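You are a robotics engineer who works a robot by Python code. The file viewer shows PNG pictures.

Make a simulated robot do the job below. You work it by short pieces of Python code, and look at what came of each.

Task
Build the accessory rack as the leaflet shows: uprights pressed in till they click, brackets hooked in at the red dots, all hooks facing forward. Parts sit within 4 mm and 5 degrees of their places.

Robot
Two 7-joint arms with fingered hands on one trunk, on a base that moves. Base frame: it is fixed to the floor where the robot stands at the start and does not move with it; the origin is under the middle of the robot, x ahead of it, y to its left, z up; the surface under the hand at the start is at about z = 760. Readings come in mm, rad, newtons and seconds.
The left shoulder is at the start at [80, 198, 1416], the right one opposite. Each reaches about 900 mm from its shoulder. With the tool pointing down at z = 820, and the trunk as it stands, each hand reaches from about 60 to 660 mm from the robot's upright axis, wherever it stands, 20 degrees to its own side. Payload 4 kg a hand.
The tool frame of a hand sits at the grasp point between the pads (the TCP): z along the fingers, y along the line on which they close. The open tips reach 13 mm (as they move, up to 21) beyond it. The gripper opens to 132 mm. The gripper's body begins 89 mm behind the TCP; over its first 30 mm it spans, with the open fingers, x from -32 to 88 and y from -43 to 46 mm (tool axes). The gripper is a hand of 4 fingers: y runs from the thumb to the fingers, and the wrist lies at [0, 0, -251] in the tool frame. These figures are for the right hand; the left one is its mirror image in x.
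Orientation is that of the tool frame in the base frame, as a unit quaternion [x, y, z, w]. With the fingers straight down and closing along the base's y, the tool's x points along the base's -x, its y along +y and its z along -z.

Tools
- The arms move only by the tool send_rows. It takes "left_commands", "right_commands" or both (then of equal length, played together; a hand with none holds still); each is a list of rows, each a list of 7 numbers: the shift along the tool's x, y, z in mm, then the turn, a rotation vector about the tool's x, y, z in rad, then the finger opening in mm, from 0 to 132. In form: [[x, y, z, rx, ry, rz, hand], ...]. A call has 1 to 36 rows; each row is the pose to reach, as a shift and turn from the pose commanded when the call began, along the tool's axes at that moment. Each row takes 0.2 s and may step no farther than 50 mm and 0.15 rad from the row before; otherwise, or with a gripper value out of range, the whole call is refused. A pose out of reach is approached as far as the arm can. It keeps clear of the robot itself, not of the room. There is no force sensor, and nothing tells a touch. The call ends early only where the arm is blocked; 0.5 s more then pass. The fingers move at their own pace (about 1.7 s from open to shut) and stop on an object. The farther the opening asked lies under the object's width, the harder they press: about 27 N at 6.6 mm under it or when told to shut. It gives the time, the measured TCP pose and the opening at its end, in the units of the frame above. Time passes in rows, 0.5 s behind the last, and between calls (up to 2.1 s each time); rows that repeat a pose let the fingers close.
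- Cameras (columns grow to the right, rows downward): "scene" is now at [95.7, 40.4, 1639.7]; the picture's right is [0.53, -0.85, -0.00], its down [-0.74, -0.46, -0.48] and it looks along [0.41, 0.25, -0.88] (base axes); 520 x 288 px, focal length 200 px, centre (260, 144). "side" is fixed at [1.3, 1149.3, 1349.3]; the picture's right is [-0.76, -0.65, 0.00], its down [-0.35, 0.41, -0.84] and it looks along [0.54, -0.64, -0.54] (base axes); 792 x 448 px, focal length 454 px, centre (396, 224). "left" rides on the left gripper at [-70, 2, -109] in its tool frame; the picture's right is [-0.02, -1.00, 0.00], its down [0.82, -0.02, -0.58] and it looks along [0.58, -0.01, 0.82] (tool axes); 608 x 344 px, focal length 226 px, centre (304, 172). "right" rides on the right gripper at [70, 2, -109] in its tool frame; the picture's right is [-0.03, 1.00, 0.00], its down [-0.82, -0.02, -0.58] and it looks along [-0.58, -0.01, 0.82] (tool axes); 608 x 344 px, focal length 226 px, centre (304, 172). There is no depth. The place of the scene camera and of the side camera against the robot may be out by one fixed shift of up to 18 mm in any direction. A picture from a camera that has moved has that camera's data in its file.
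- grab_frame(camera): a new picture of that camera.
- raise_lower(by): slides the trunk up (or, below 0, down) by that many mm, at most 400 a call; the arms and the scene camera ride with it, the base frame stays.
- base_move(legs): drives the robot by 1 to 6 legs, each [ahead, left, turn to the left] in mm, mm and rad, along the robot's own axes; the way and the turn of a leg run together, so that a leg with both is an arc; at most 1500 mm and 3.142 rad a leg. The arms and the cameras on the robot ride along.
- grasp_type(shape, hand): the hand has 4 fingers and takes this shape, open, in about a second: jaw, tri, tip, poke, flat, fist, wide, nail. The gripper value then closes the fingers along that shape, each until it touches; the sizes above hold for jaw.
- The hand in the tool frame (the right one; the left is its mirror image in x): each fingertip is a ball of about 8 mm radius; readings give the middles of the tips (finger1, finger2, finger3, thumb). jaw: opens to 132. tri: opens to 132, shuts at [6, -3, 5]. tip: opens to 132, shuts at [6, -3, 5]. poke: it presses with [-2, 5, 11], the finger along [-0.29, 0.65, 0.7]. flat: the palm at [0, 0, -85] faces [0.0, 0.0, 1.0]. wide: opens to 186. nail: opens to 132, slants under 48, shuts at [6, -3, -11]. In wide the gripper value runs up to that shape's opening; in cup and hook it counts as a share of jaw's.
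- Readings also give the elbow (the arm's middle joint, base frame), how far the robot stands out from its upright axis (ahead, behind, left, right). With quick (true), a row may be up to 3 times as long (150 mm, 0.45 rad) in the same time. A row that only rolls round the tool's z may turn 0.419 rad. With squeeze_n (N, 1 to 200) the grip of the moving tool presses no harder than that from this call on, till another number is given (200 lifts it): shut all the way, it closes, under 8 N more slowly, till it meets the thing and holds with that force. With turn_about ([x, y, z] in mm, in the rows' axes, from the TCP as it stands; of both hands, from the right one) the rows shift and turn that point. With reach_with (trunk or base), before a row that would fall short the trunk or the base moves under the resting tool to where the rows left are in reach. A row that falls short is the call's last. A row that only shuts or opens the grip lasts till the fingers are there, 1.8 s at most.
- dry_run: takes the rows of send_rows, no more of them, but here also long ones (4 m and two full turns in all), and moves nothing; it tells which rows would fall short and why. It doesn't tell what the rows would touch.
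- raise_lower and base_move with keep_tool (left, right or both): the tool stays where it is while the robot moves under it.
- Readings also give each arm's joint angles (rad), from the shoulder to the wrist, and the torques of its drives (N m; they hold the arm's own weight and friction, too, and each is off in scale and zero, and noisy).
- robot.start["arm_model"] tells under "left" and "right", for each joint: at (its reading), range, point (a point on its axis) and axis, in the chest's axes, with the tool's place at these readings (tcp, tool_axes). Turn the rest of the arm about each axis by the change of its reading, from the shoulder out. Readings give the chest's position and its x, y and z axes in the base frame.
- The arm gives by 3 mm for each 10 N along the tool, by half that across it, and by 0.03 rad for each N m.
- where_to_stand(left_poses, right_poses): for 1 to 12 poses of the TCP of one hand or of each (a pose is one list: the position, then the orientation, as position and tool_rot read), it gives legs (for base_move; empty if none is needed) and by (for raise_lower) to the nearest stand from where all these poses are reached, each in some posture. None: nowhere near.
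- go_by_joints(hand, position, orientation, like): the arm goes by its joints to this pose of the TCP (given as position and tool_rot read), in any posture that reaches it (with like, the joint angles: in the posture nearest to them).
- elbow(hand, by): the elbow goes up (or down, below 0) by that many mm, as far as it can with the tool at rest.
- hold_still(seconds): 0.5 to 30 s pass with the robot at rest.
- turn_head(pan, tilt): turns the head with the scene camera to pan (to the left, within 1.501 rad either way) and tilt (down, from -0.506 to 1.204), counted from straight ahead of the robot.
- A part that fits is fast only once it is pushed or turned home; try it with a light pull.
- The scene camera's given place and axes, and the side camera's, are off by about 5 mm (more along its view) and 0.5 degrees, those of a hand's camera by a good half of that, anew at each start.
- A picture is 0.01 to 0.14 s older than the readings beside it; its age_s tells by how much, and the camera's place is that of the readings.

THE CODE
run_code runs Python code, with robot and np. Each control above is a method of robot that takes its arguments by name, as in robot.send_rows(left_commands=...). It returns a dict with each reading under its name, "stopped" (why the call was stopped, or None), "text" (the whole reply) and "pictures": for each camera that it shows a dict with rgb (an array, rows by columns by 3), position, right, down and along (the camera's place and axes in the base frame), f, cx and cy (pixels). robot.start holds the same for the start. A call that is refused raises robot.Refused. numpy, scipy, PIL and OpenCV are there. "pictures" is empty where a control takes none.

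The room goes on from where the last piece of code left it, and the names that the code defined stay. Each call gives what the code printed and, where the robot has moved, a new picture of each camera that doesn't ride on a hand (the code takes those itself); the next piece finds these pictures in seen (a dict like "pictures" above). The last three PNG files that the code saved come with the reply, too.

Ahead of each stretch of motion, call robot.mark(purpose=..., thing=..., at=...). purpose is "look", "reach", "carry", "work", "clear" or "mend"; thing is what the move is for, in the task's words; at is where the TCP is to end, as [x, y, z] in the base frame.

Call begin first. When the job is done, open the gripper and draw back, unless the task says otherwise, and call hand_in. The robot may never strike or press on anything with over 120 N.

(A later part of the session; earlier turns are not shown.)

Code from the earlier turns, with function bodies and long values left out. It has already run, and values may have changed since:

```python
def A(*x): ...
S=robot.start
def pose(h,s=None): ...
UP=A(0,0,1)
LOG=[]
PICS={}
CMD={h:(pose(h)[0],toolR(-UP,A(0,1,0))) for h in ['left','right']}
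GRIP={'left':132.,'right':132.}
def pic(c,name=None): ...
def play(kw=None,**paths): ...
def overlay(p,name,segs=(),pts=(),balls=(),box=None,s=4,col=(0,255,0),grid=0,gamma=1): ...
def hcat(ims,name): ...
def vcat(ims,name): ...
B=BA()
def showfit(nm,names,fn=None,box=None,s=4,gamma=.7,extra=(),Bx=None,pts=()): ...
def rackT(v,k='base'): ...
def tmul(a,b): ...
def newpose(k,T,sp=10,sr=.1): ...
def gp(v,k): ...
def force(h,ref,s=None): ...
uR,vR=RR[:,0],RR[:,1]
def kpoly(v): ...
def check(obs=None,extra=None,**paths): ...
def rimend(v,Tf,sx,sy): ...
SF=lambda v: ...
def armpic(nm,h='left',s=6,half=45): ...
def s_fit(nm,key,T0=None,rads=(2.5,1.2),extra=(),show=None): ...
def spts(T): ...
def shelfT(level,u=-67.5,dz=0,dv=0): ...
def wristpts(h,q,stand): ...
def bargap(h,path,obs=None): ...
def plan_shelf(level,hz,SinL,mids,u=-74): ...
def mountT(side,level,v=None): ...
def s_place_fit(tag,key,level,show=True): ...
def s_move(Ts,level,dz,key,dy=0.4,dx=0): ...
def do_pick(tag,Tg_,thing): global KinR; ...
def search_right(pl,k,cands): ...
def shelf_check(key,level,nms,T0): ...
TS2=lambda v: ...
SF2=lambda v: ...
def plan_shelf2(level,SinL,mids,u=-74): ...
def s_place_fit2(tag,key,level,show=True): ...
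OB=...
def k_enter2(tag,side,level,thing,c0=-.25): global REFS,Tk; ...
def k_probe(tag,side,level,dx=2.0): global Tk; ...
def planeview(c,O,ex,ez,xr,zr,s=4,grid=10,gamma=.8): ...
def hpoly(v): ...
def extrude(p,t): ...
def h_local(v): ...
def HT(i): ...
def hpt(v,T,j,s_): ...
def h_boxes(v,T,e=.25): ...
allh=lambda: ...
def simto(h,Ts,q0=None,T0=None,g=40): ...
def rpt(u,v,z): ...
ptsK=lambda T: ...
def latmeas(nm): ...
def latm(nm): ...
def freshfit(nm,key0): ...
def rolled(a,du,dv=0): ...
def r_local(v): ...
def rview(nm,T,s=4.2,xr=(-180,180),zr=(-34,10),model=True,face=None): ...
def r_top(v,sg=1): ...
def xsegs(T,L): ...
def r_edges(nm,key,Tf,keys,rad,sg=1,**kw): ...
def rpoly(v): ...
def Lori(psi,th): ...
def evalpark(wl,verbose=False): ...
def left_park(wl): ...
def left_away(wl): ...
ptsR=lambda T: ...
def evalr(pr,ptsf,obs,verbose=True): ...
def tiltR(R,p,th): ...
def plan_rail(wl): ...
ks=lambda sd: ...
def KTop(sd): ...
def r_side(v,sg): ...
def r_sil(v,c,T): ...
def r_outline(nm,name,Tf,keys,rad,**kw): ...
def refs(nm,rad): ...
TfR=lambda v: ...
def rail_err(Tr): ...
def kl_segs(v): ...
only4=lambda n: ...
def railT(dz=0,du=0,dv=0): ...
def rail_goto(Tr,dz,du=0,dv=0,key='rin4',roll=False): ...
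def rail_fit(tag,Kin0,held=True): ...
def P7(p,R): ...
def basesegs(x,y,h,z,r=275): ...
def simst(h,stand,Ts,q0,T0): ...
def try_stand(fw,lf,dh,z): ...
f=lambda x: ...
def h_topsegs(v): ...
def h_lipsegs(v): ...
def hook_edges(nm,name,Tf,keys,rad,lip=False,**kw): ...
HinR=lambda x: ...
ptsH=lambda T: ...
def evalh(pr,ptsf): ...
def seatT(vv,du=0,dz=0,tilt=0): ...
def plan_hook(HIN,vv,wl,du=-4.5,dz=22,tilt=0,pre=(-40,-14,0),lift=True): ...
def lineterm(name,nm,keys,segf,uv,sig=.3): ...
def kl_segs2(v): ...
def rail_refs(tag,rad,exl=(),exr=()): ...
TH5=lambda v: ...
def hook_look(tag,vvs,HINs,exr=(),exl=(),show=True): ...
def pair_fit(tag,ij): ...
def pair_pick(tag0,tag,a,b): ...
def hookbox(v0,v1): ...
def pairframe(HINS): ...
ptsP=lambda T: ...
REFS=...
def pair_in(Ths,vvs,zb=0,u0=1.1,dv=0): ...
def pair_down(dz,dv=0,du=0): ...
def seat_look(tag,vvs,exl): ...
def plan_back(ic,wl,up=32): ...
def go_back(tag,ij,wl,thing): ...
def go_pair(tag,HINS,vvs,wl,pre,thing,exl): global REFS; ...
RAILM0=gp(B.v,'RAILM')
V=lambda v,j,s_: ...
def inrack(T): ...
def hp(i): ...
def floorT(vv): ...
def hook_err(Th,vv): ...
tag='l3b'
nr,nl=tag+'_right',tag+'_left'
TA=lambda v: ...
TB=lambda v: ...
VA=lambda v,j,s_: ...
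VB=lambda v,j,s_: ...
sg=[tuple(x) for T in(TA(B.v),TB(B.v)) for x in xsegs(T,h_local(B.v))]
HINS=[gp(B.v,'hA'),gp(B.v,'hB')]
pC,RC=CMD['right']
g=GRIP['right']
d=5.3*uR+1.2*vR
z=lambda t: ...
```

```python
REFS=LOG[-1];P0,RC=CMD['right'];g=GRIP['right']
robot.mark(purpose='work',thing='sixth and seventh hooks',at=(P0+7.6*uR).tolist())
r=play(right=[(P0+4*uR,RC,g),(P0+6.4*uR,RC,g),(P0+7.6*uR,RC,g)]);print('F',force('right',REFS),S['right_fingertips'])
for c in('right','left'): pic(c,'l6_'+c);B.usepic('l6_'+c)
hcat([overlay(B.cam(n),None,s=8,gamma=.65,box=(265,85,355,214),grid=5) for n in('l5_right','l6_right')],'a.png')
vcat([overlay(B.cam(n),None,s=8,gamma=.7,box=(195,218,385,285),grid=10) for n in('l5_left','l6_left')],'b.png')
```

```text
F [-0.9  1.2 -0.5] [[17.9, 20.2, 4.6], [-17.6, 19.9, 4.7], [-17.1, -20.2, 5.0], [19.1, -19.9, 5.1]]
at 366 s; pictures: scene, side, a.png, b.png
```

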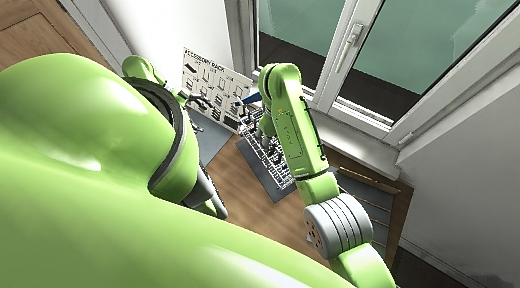

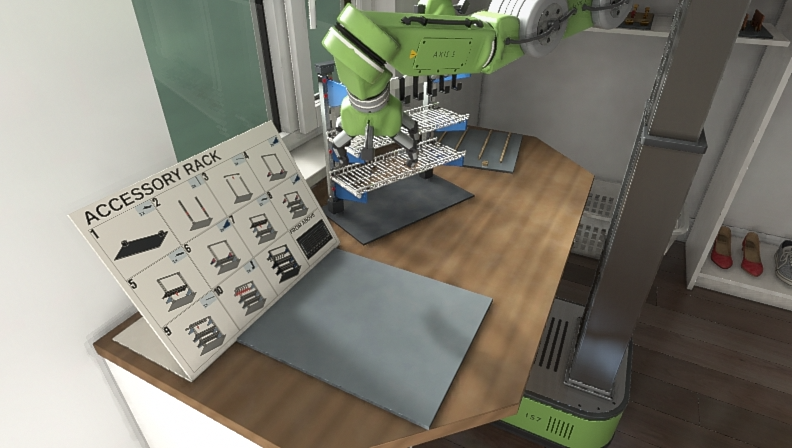

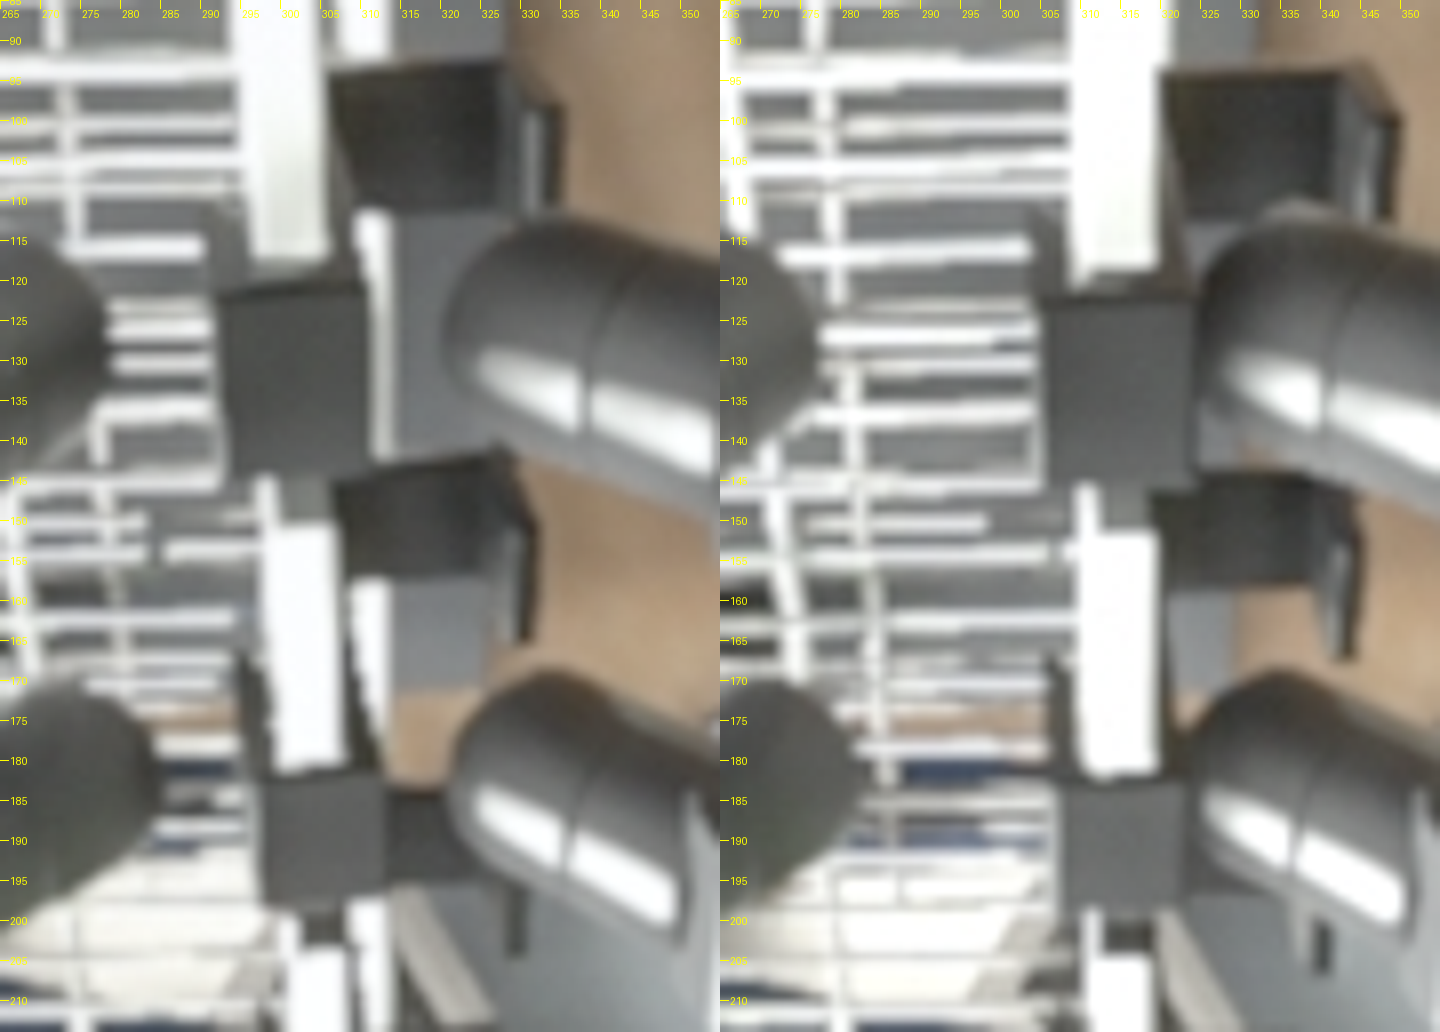

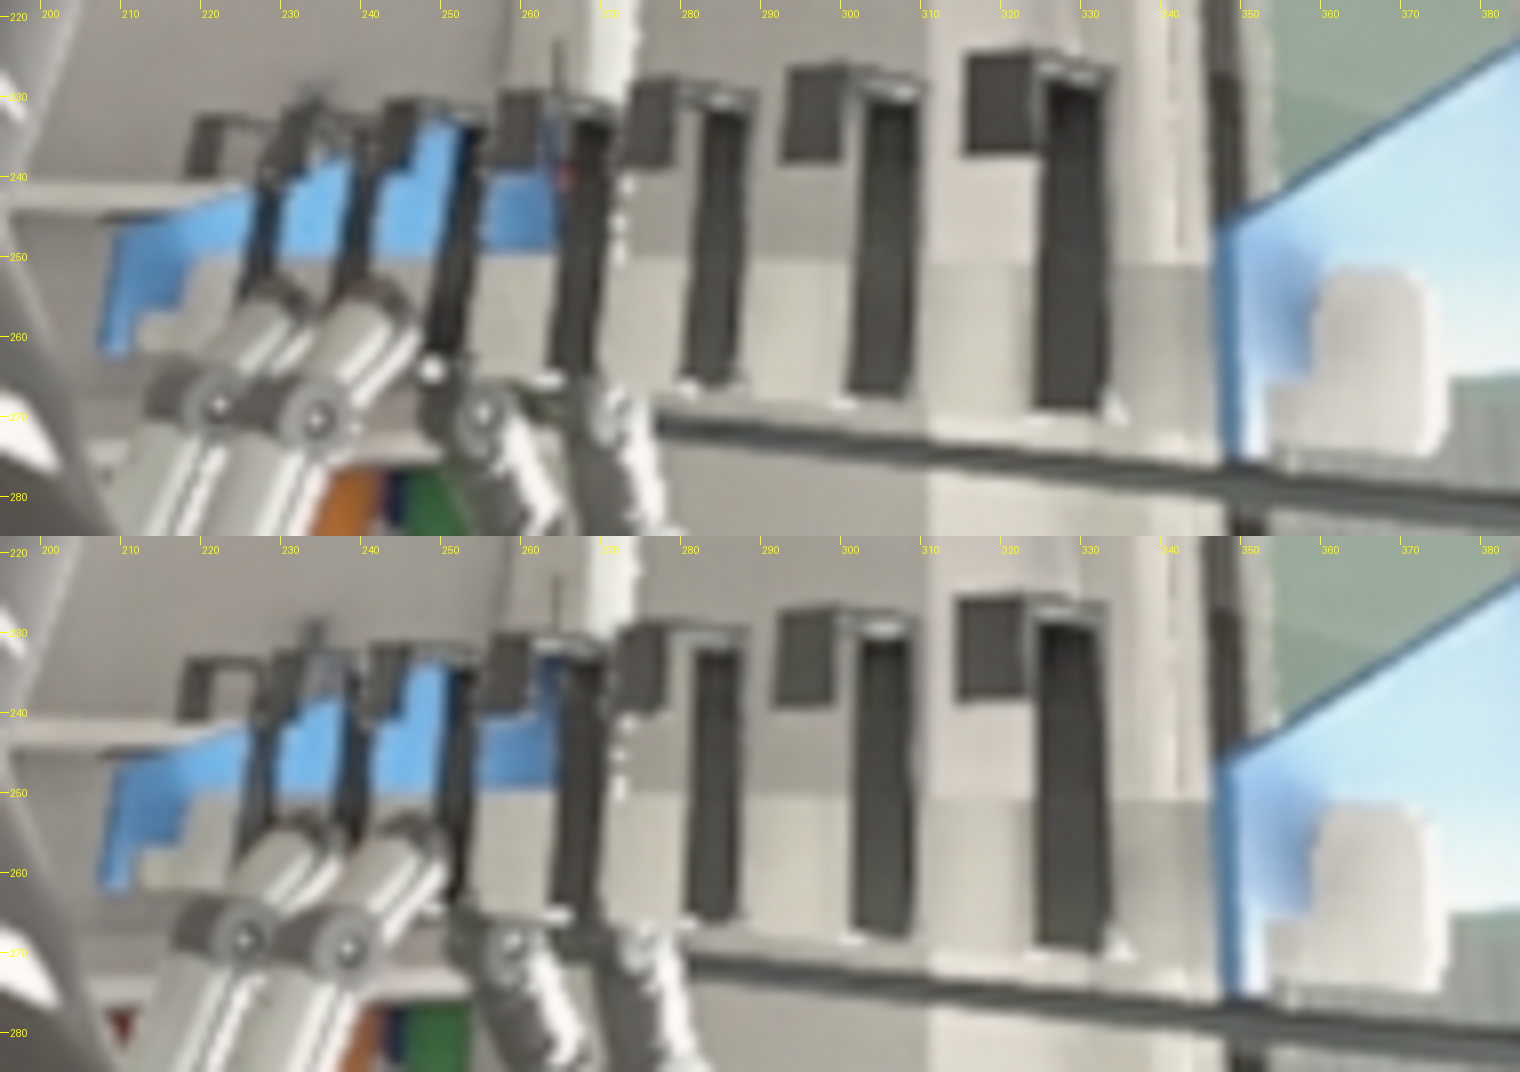

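```python
P1,RC=CMD['right'];g=GRIP['right'];W=lambda u,v,z:(P1+u*uR+v*vR+z*UP,RC,g)
rows=[W(-4,0,0),W(-7.5,7,-.5),W(-8.5,16,-3),W(-11,18.5,-7.5),W(-15,18.5,-8),W(-17.6,18.5,-8),W(-18.9,18.5,-8)]
o=check(OB,right=rows)
if o['ok']:
    robot.mark(purpose='work',thing='rail',at=rows[-1][0].tolist())
    r=play(right=rows);print('F',force('right',REFS),S['right_fingertips'])
    for c in('right','left'): pic(c,'l7_'+c);B.usepic('l7_'+c)
    hcat([overlay(B.cam('l7_right'),None,s=4.3,gamma=.7,box=(245,0,341,300),grid=20),overlay(B.cam('l7_right'),None,s=10,gamma=.65,box=(255,85,335,214),grid=5)],'a.png')
    vcat([overlay(B.cam(n),None,s=8,gamma=.7,box=(195,218,385,285),grid=10) for n in('l6_left','l7_left')],'b.png')
```

```text
{'arms': (118, 6), 'right': {'col': 99, 'env': 59, 'fing': (-2, 6), 'm': 0.27, 'q6': 2.54, 'q': [-0.95, 0.17, 1.17, 0.62, 2.12, 2.55, 0.37]}}
dry 7 rows: every row is in reach
F [ 0.7 -0.1 -0.7] [[17.9, 20.2, 4.6], [-17.6, 19.9, 4.7], [-17.1, -20.2, 5.0], [19.1, -19.9, 5.1]]
at 368 s; pictures: scene, side, a.png, b.png
```

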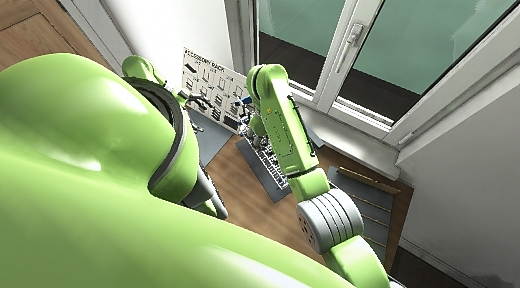

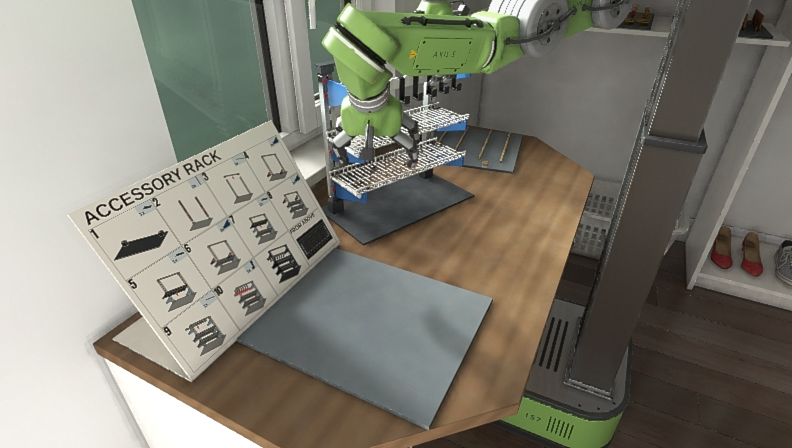

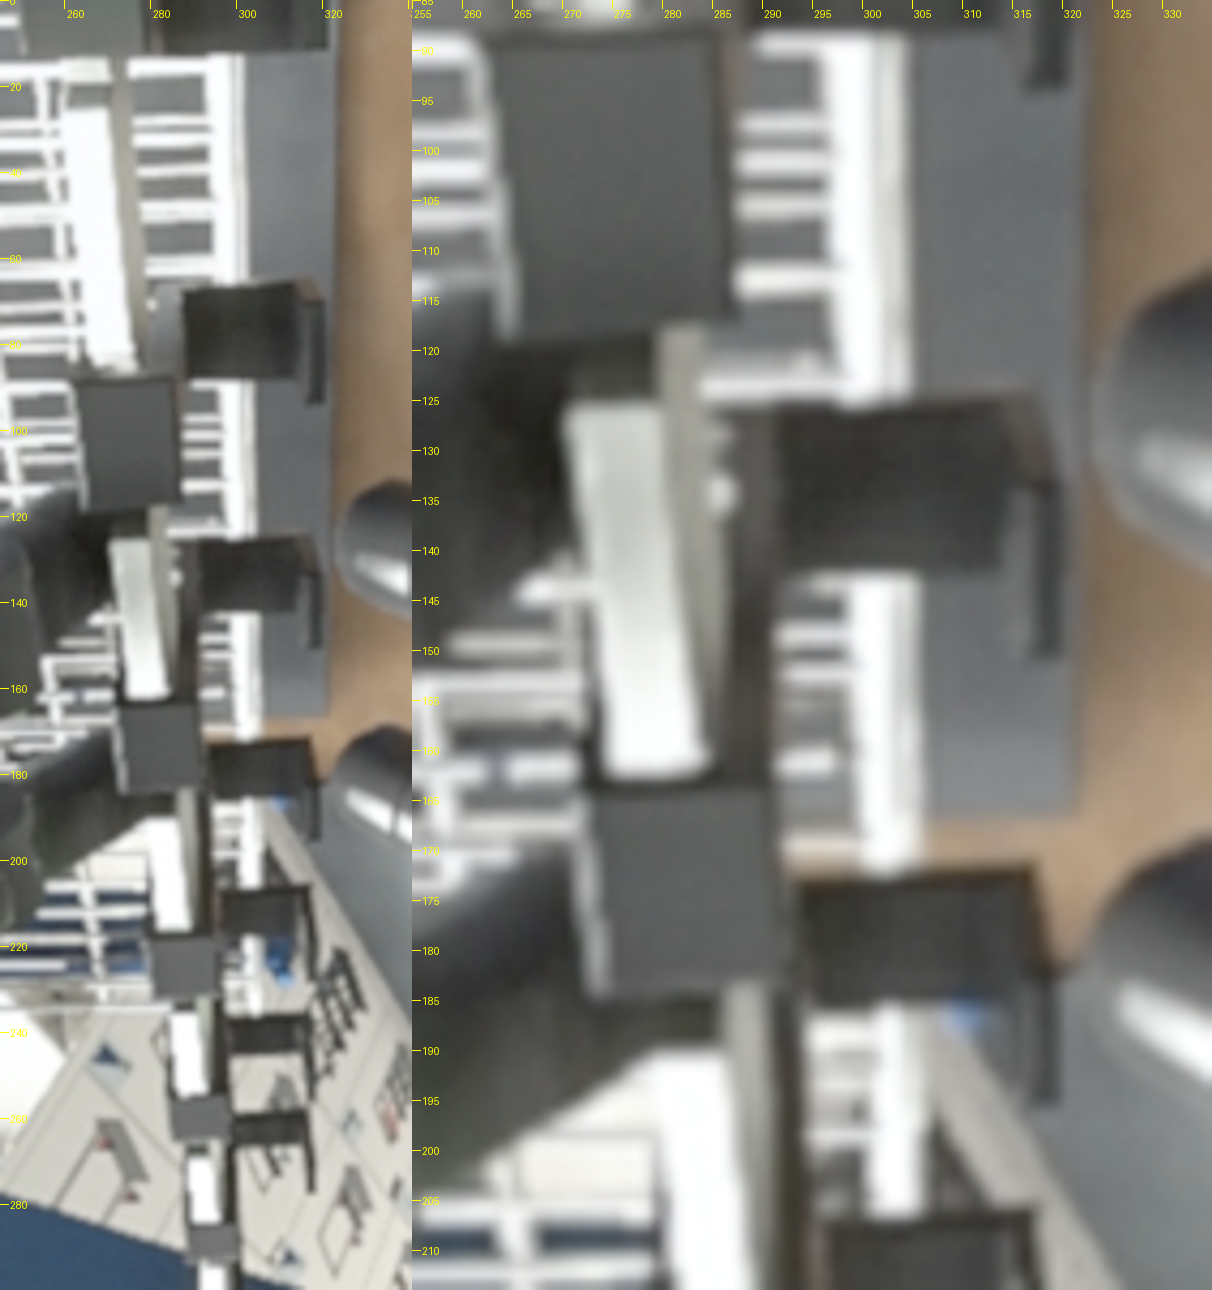

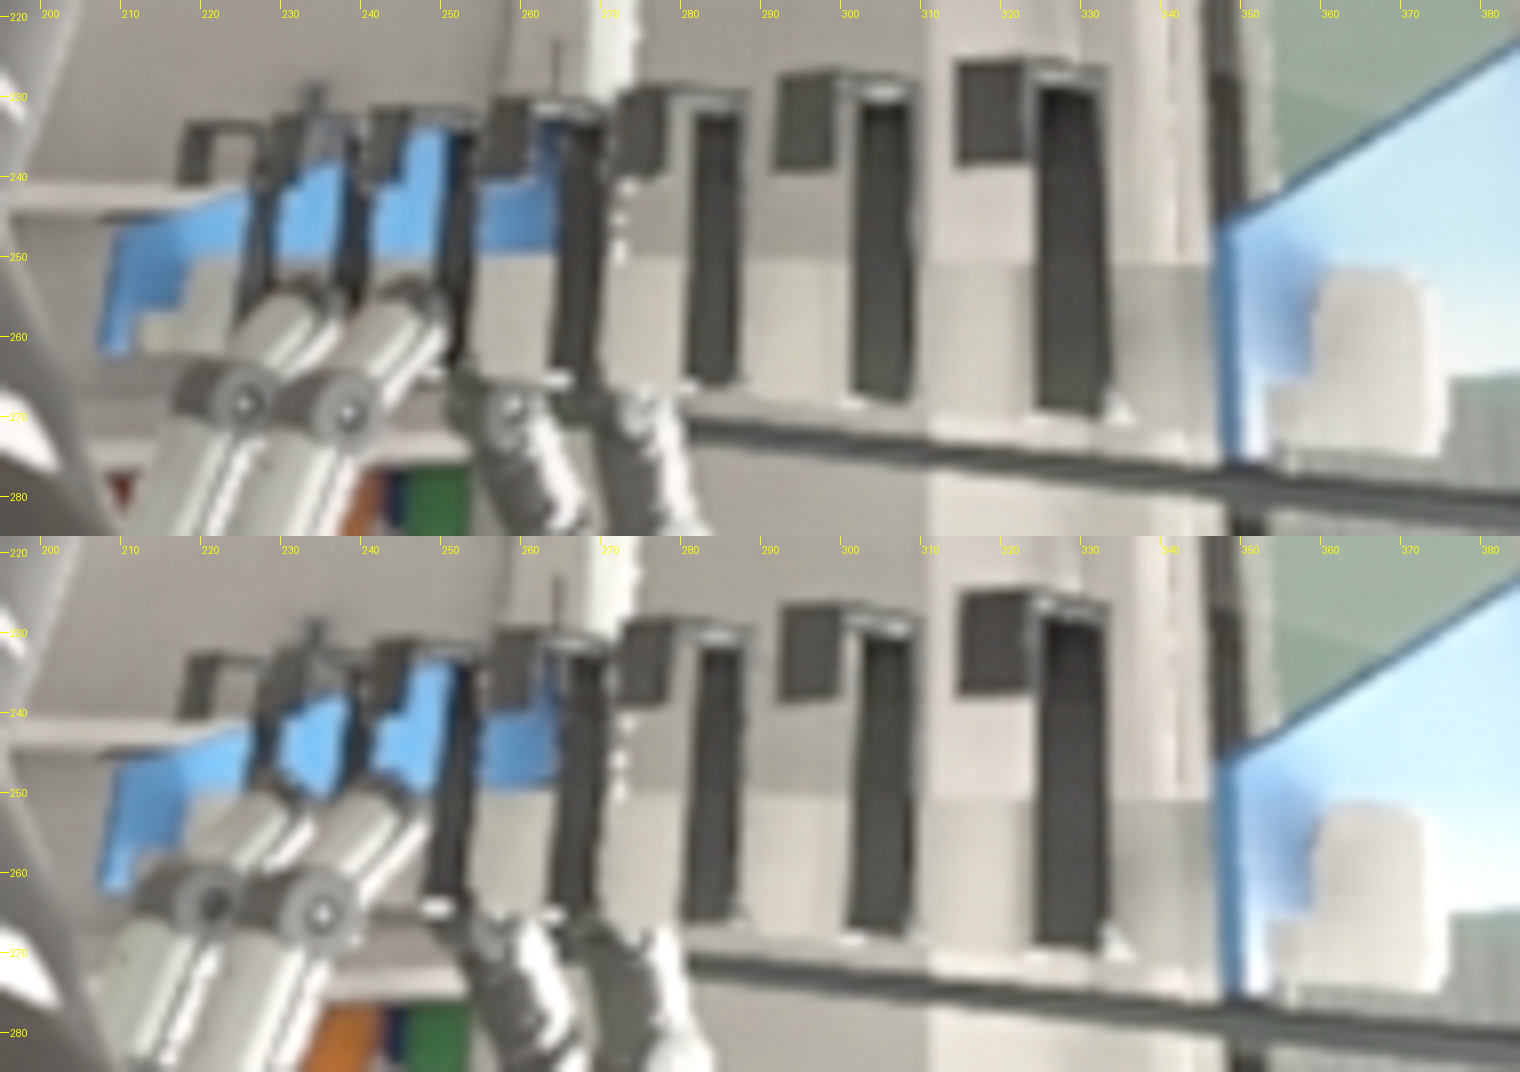

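```python
import inspect
print(CMD['right'], GRIP)
print(W(-18.9,18.5,-8))
import os
print([x for x in os.listdir('.') if x.startswith('l')][:60])
```

```text
(array([ 572.51 ,  340.864, 1088.597]), array([[-0.194, -0.981,  0.   ],
       [-0.981,  0.194, -0.   ],
       [ 0.   ,  0.   , -1.   ]])) {'left': 99.99999999999996, 'right': 24}
(array([ 572.51 ,  340.864, 1088.597]), array([[-0.194, -0.981,  0.   ],
       [-0.981,  0.194, -0.   ],
       [ 0.   ,  0.   , -1.   ]]), 24)
['l1.png', 'l2.png', 'l.png']
at 368 s; pictures: none, as the robot has not moved
```

```python
print([k for k in PICS if k.startswith('l')])
a=pic('left','l8_left');b=pic('right','l8_right')
print(force('right',REFS))
ims=[overlay(PICS[k],None,box=(195,205,385,290),s=5,grid=10,gamma=.8) for k in ('l5_left','l6_left','l8_left')]
vcat(ims,'c1.png')
overlay(a,'c2.png',s=2.5,gamma=.8)
overlay(b,'c3.png',s=2.5,gamma=.8)
```

```text
['l_left', 'l_right', 'l_side', 'l1_right', 'l1_left', 'l1b_right', 'l2_right', 'l3_right', 'l3_left', 'l3b_right', 'l3b_left', 'l4_right', 'l4_left', 'l5_right', 'l5_left', 'l6_right', 'l6_left', 'l7_right', 'l7_left']
[ 0.7 -0.1 -0.7]
at 368 s; pictures: c1.png, c2.png, c3.png
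```

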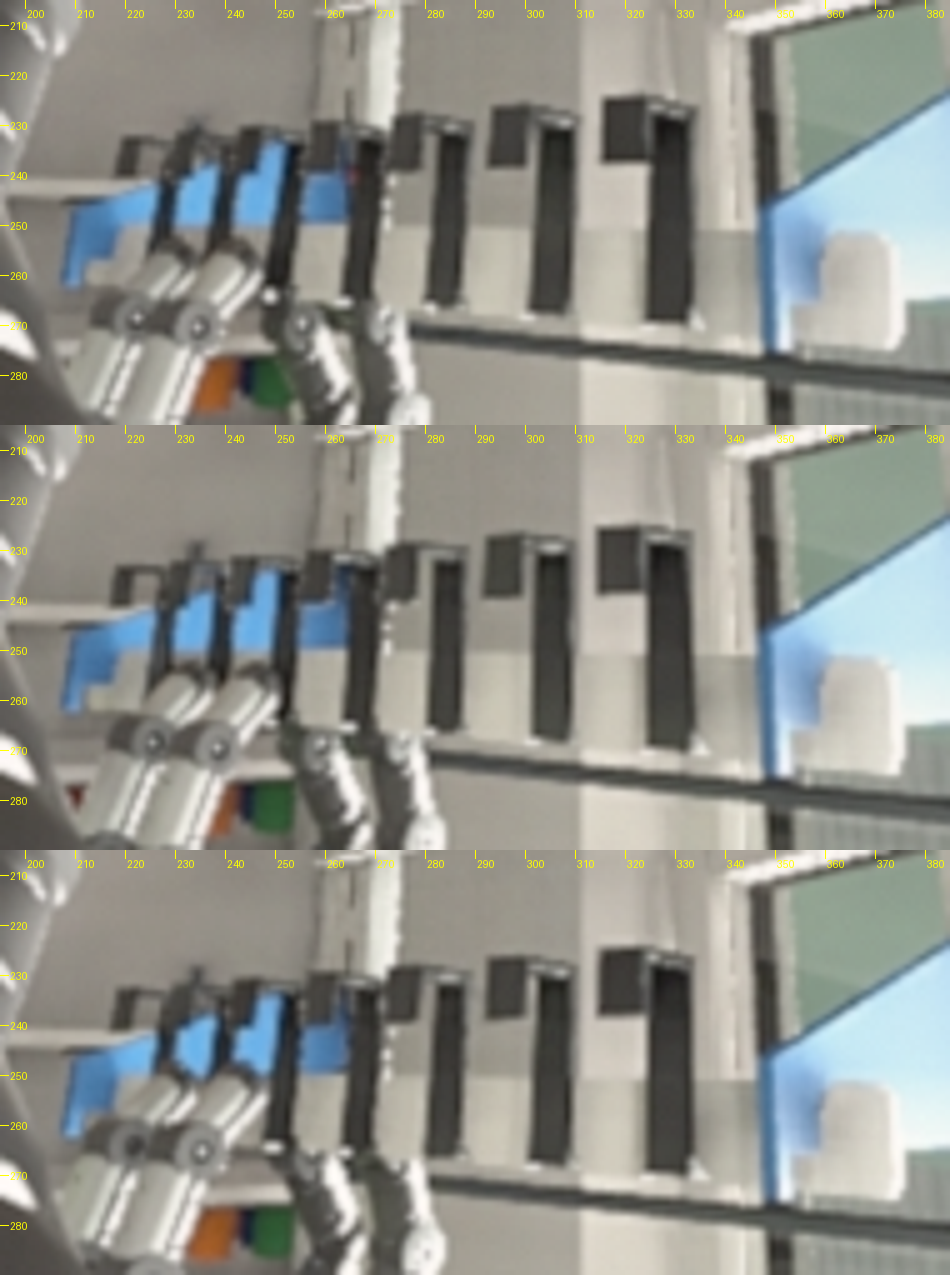

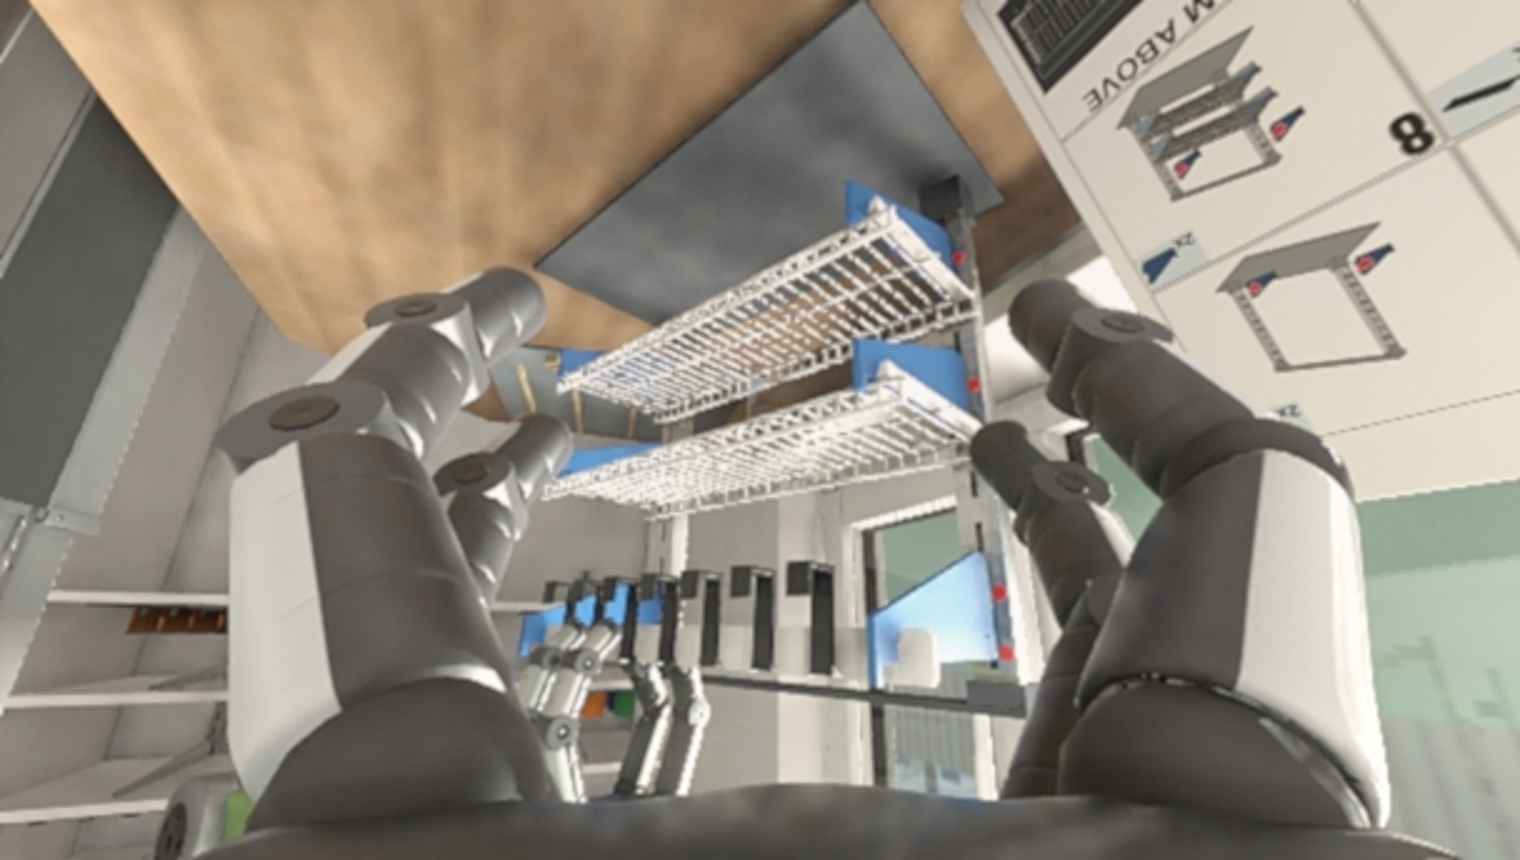

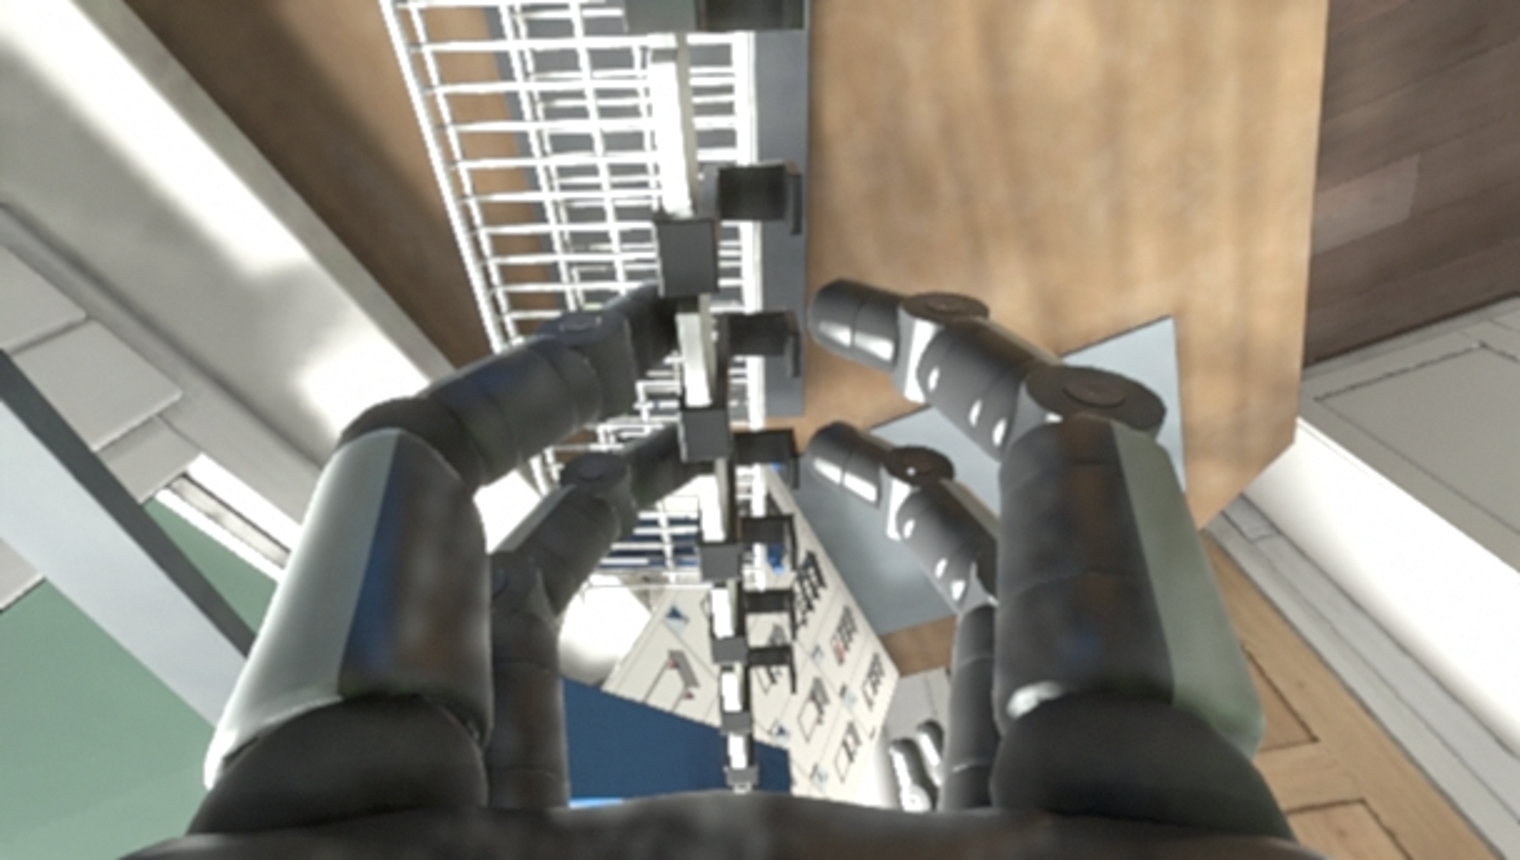

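```python
import cv2
def shiftm(a,b,box):
    f=lambda p:cv2.GaussianBlur(cv2.cvtColor(np.asarray(p['rgb']).astype(np.uint8),cv2.COLOR_RGB2GRAY).astype(np.float32),(0,0),.7)
    Ia,Ib=f(a),f(b);x0,y0,x1,y1=box
    from scipy.optimize import least_squares
    from scipy.ndimage import map_coordinates as mc
    yy,xx=np.mgrid[y0:y1,x0:x1]
    r=least_squares(lambda s:(mc(Ib,[yy+s[1],xx+s[0]],order=3)*s[2]+s[3]-Ia[y0:y1,x0:x1]).ravel(),[0,0,1,0]);return r.x[:2]
def leanrep(n):
    p=PICS[n];ref=PICS['l6_left']
    fix=shiftm(ref,p,(342,215,385,285))
    out=[(shiftm(ref,p,bx)-fix).round(2).tolist() for bx in[(311,221,337,243),(289,222,311,243),(320,260,337,273)]]
    print(n,fix.round(2),out)
for n in('l5_left','l7_left','l8_left'): leanrep(n)
robot.mark(purpose='work',thing='hook rail',at=W(-20,18.5,-8)[0].tolist())
r=play(right=[W(-20,18.5,-8)]);print(force('right',REFS))
pic('left','l9_left');pic('right','l9_right');leanrep('l9_left')
ims=[overlay(PICS[k],None,box=(195,205,385,290),s=5,grid=10,gamma=.8) for k in ('l5_left','l6_left','l9_left')]
vcat(ims,'c1.png')
```

```text
l5_left [0.03 0.05] [[0.54, -0.75], [0.54, -0.64], [-0.15, -0.07]]
l7_left [0.06 0.01] [[0.16, -0.65], [0.16, -0.3], [-0.13, -0.09]]
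l8_left [0.06 0.02] [[0.18, -0.65], [0.2, -0.46], [-0.19, -0.04]]
[ 1.3  0.6 -1.2]
l9_left [-0.07 -0.  ] [[0.13, -0.69], [0.13, -0.63], [-0.58, -0.06]]
at 369 s; pictures: scene, side, c1.png
```

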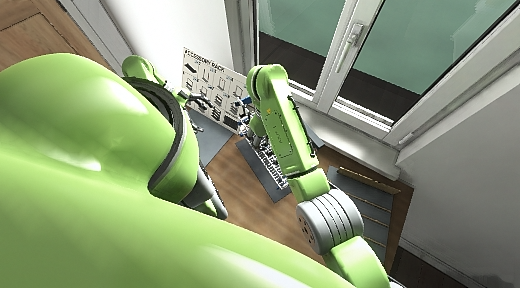

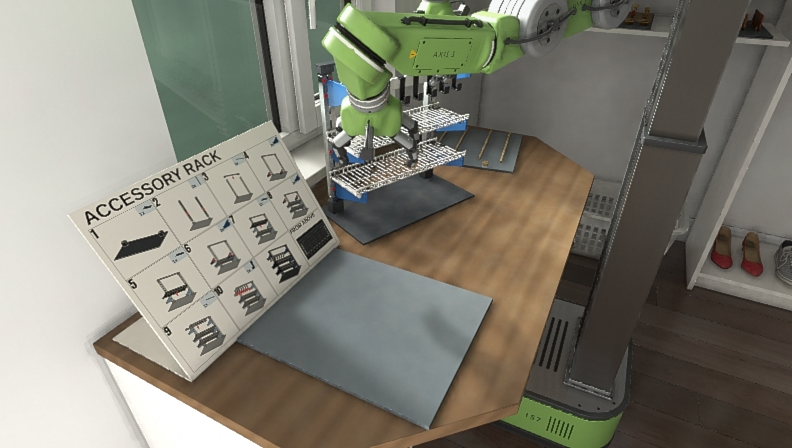

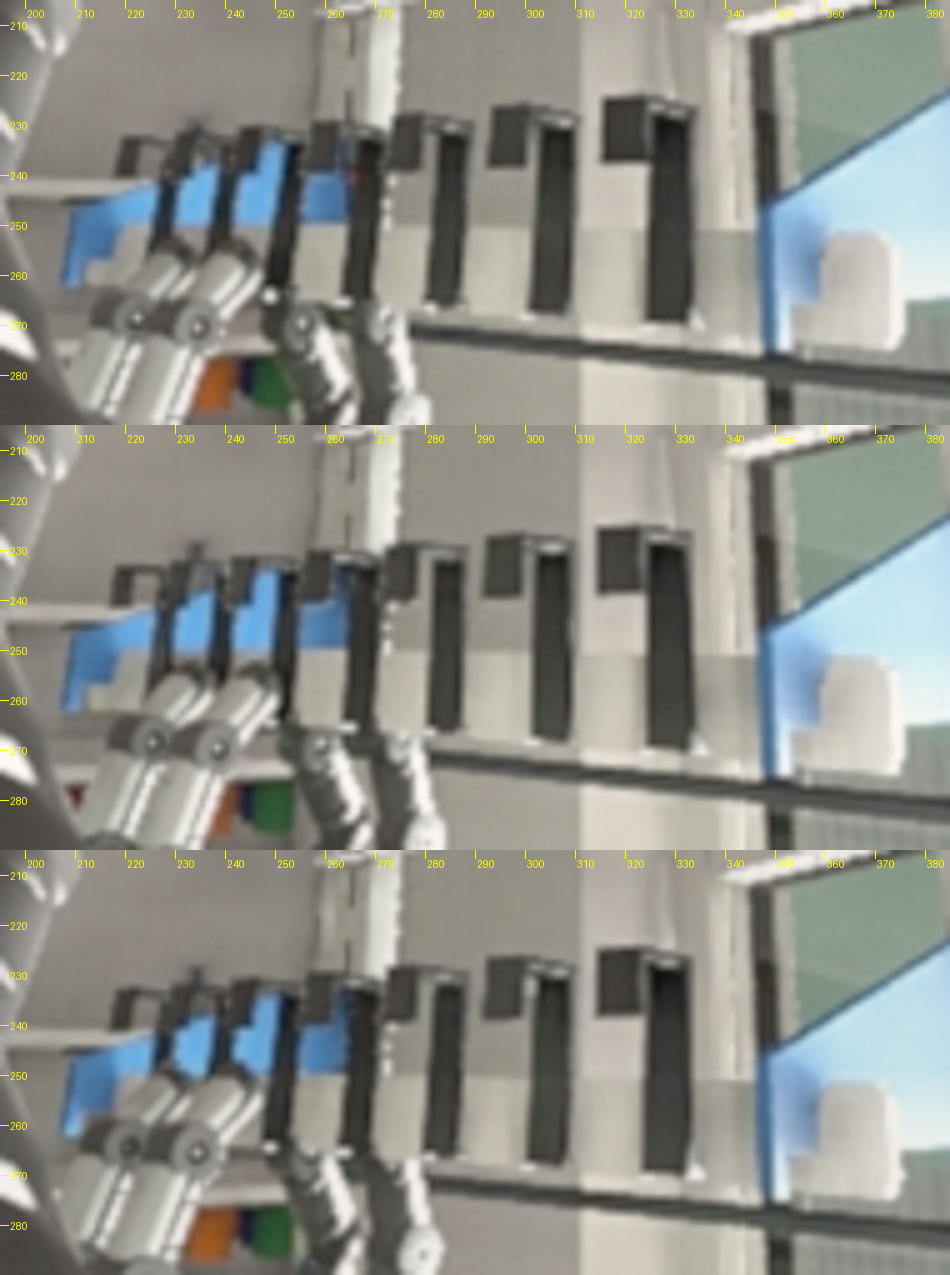

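```python
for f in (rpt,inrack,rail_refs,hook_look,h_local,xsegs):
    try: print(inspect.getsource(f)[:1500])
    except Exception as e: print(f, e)
print(RAILM0, gp(B.v,'RAILM'))
print({k:v for k,v in S.items() if 'right' in k and 'torque' not in k})
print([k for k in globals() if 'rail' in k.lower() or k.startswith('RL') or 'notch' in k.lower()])
```

```text
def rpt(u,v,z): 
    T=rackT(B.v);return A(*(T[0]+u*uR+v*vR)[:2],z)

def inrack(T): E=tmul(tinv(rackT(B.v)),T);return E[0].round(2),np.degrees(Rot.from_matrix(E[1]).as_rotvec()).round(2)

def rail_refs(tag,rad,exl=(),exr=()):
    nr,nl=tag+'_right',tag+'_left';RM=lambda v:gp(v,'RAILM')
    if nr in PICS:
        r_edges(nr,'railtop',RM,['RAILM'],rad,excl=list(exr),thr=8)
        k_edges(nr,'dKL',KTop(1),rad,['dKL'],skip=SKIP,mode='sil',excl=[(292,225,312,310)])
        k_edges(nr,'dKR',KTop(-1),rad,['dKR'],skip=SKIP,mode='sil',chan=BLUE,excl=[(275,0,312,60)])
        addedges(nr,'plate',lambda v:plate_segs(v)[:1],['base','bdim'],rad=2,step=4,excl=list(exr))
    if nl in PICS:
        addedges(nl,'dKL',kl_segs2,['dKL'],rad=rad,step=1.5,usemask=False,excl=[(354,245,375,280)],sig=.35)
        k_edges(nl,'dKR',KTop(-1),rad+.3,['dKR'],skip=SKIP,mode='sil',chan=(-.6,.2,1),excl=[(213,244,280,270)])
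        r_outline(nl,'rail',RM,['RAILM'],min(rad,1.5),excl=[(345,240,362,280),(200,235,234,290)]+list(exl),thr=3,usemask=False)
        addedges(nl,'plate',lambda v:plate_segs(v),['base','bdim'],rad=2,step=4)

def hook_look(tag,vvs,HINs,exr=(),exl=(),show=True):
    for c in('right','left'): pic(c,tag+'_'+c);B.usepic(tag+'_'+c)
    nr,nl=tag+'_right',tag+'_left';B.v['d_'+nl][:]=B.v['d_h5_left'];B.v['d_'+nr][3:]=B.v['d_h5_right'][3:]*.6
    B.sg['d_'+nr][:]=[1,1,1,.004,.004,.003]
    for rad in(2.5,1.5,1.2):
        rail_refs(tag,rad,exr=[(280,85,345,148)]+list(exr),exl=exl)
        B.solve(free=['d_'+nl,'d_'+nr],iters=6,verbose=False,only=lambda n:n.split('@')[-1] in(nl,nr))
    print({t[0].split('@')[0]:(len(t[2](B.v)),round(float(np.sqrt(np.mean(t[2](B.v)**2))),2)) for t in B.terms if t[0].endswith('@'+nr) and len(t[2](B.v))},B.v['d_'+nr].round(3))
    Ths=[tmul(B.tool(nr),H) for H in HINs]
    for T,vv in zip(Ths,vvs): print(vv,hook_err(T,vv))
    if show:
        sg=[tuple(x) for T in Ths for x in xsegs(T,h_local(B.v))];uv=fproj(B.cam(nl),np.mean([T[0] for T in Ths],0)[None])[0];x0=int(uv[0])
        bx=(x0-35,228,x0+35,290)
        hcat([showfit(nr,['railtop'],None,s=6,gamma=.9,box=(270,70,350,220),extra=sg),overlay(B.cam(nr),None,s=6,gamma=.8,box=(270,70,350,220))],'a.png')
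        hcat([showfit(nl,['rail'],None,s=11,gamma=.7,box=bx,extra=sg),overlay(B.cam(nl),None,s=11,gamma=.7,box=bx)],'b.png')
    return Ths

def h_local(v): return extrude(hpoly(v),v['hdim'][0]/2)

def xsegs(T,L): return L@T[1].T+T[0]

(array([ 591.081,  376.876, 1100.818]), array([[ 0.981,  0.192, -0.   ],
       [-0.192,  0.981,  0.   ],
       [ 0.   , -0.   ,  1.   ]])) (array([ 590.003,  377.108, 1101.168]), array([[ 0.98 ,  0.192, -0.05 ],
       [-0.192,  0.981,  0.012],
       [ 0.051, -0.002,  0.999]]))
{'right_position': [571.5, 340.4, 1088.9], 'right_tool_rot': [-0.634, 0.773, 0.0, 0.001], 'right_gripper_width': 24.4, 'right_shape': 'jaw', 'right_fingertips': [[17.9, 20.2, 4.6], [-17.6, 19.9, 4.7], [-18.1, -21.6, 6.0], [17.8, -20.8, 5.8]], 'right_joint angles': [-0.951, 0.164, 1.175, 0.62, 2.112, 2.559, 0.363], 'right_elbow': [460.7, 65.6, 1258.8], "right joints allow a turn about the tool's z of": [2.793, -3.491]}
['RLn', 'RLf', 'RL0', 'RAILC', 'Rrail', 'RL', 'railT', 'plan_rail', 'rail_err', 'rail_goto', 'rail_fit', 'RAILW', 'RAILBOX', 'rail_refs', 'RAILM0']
at 369 s; pictures: none, as the robot has not moved
```

```python
print({k:np.round(v,2).tolist() for k,v in B.v.items() if not k.startswith('d_') and len(v)<=14 and any(t in k.lower() for t in('dim','rail','kd','kp'))})
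print(hpoly(B.v).round(2).tolist())
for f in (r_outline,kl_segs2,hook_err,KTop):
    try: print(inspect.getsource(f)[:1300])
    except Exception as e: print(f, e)
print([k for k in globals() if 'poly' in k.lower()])
```

```text
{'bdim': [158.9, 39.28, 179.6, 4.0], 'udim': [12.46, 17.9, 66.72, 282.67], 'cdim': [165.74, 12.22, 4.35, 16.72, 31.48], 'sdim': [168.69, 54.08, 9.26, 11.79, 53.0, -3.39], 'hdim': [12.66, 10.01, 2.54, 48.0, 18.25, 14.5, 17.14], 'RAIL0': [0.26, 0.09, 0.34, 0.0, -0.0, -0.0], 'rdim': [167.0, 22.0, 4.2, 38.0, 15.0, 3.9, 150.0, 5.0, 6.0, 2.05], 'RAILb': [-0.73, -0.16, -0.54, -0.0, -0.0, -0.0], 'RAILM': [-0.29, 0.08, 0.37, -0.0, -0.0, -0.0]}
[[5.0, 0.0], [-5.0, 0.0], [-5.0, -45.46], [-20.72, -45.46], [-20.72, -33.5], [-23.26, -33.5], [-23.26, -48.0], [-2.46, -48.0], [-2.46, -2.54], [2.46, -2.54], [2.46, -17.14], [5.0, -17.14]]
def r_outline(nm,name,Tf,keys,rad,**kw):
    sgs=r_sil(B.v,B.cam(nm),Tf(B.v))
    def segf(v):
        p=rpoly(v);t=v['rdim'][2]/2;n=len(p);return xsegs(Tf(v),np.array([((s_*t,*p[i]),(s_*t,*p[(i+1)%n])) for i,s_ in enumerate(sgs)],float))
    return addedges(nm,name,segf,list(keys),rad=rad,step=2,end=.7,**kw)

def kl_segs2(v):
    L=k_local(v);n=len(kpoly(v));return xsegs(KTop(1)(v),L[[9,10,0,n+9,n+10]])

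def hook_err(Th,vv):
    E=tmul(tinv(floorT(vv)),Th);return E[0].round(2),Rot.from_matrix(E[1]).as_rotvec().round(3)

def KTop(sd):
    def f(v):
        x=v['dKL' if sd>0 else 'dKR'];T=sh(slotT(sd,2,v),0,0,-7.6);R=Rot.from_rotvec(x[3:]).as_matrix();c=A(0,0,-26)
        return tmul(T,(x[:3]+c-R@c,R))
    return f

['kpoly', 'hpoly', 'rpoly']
at 369 s; pictures: none, as the robot has not moved
```

```python
print(rpoly(B.v).round(2).tolist()); print(kpoly(B.v).round(2).tolist())
print(KTop(1)(B.v),KTop(-1)(B.v),rackT(B.v),uR,vR)
T=gp(B.v,'RAILM');p,R=pose('right')
for f in S['right_fingertips']:
    X=p+R@A(f);print((RAILM0[1].T@(X-RAILM0[0])).round(2))
for sd in(1,-1):
    K=KTop(sd)(B.v);kp=kpoly(B.v)
    X=xsegs(K,np.c_[kp[:,0],0*kp[:,0],kp[:,1]]);print(((X-RAILM0[0])@RAILM0[1]).round(1)[:,[0,2]].tolist())
```

```text
[[-167.0, 0.0], [-123.55, 0.0], [-121.5, -3.9], [-106.5, -3.9], [-104.45, 0.0], [-85.55, 0.0], [-83.5, -3.9], [-68.5, -3.9], [-66.45, 0.0], [-47.55, 0.0], [-45.5, -3.9], [-30.5, -3.9], [-28.45, 0.0], [-9.55, 0.0], [-7.5, -3.9], [7.5, -3.9], [9.55, 0.0], [28.45, 0.0], [30.5, -3.9], [45.5, -3.9], [47.55, 0.0], [66.45, 0.0], [68.5, -3.9], [83.5, -3.9], [85.55, 0.0], [104.45, 0.0], [106.5, -3.9], [121.5, -3.9], [123.55, 0.0], [167.0, 0.0], [167.0, -22.0], [154.5, -22.0], [152.5, -20.0], [152.5, -16.0], [147.5, -16.0], [147.5, -20.0], [145.5, -22.0], [-145.5, -22.0], [-147.5, -20.0], [-147.5, -16.0], [-152.5, -16.0], [-152.5, -20.0], [-154.5, -22.0], [-167.0, -22.0]]
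[[0.0, 0.0], [-101.49, 0.0], [-102.49, -1.0], [-102.49, -6.0], [-106.89, -6.0], [-106.89, -1.0], [-107.89, 0.0], [-119.84, 0.0], [-119.84, 8.12], [-124.85, 8.12], [-124.85, -17.99], [-12.11, -56.86], [0.0, -56.86], [0.0, -43.83], [2.8, -43.83], [2.8, -48.27], [4.3, -49.77], [8.68, -49.77], [11.18, -47.27], [11.18, -37.49], [8.68, -34.99], [0.0, -34.99], [0.0, -11.83], [2.8, -11.83], [2.8, -16.27], [4.3, -17.77], [8.68, -17.77], [11.18, -15.27], [11.18, -5.49], [8.68, -2.99], [0.0, -2.99]]
(array([ 722.758,  505.122, 1093.975]), array([[ 0.983,  0.181, -0.001],
       [-0.181,  0.983,  0.016],
       [ 0.004, -0.016,  1.   ]])) (array([ 665.344,  210.147, 1094.333]), array([[ 0.981,  0.192, -0.006],
       [-0.192,  0.981, -0.021],
       [ 0.002,  0.022,  1.   ]])) (array([702.851, 355.823, 768.358]), array([[ 0.981,  0.194,  0.   ],
       [-0.194,  0.981,  0.   ],
       [ 0.   ,  0.   ,  1.   ]])) [ 0.981 -0.194  0.   ] [0.194 0.981 0.   ]
[-32.46 -57.38 -16.58]
[-32.04 -21.88 -16.61]
[  9.46 -21.52 -17.87]
[  8.54 -57.42 -17.74]
[[104.5, -6.8], [3.1, -7.2], [2.1, -8.2], [2.1, -13.2], [-2.3, -13.2], [-2.3, -8.2], [-3.3, -7.2], [-15.3, -7.2], [-15.3, 0.9], [-20.3, 0.9], [-20.2, -25.2], [92.6, -63.7], [104.7, -63.7], [104.7, -50.7], [107.5, -50.6], [107.5, -55.1], [109.0, -56.6], [113.4, -56.6], [115.9, -54.1], [115.9, -44.3], [113.3, -41.8], [104.7, -41.8], [104.6, -18.7], [107.4, -18.7], [107.4, -23.1], [108.9, -24.6], [113.3, -24.6], [115.8, -22.1], [115.7, -12.3], [113.2, -9.8], [104.6, -9.8]]
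[[104.9, -6.6], [3.5, -6.7], [2.5, -7.7], [2.5, -12.7], [-1.9, -12.7], [-1.9, -7.7], [-2.9, -6.7], [-14.9, -6.8], [-14.9, 1.4], [-19.9, 1.3], [-19.9, -24.8], [92.9, -63.4], [105.0, -63.4], [105.0, -50.4], [107.8, -50.4], [107.8, -54.8], [109.3, -56.3], [113.7, -56.3], [116.2, -53.8], [116.2, -44.0], [113.7, -41.5], [105.0, -41.6], [105.0, -18.4], [107.8, -18.4], [107.8, -22.8], [109.3, -24.3], [113.7, -24.3], [116.2, -21.8], [116.1, -12.0], [113.6, -9.6], [105.0, -9.6]]
at 369 s; pictures: none, as the robot has not moved
```

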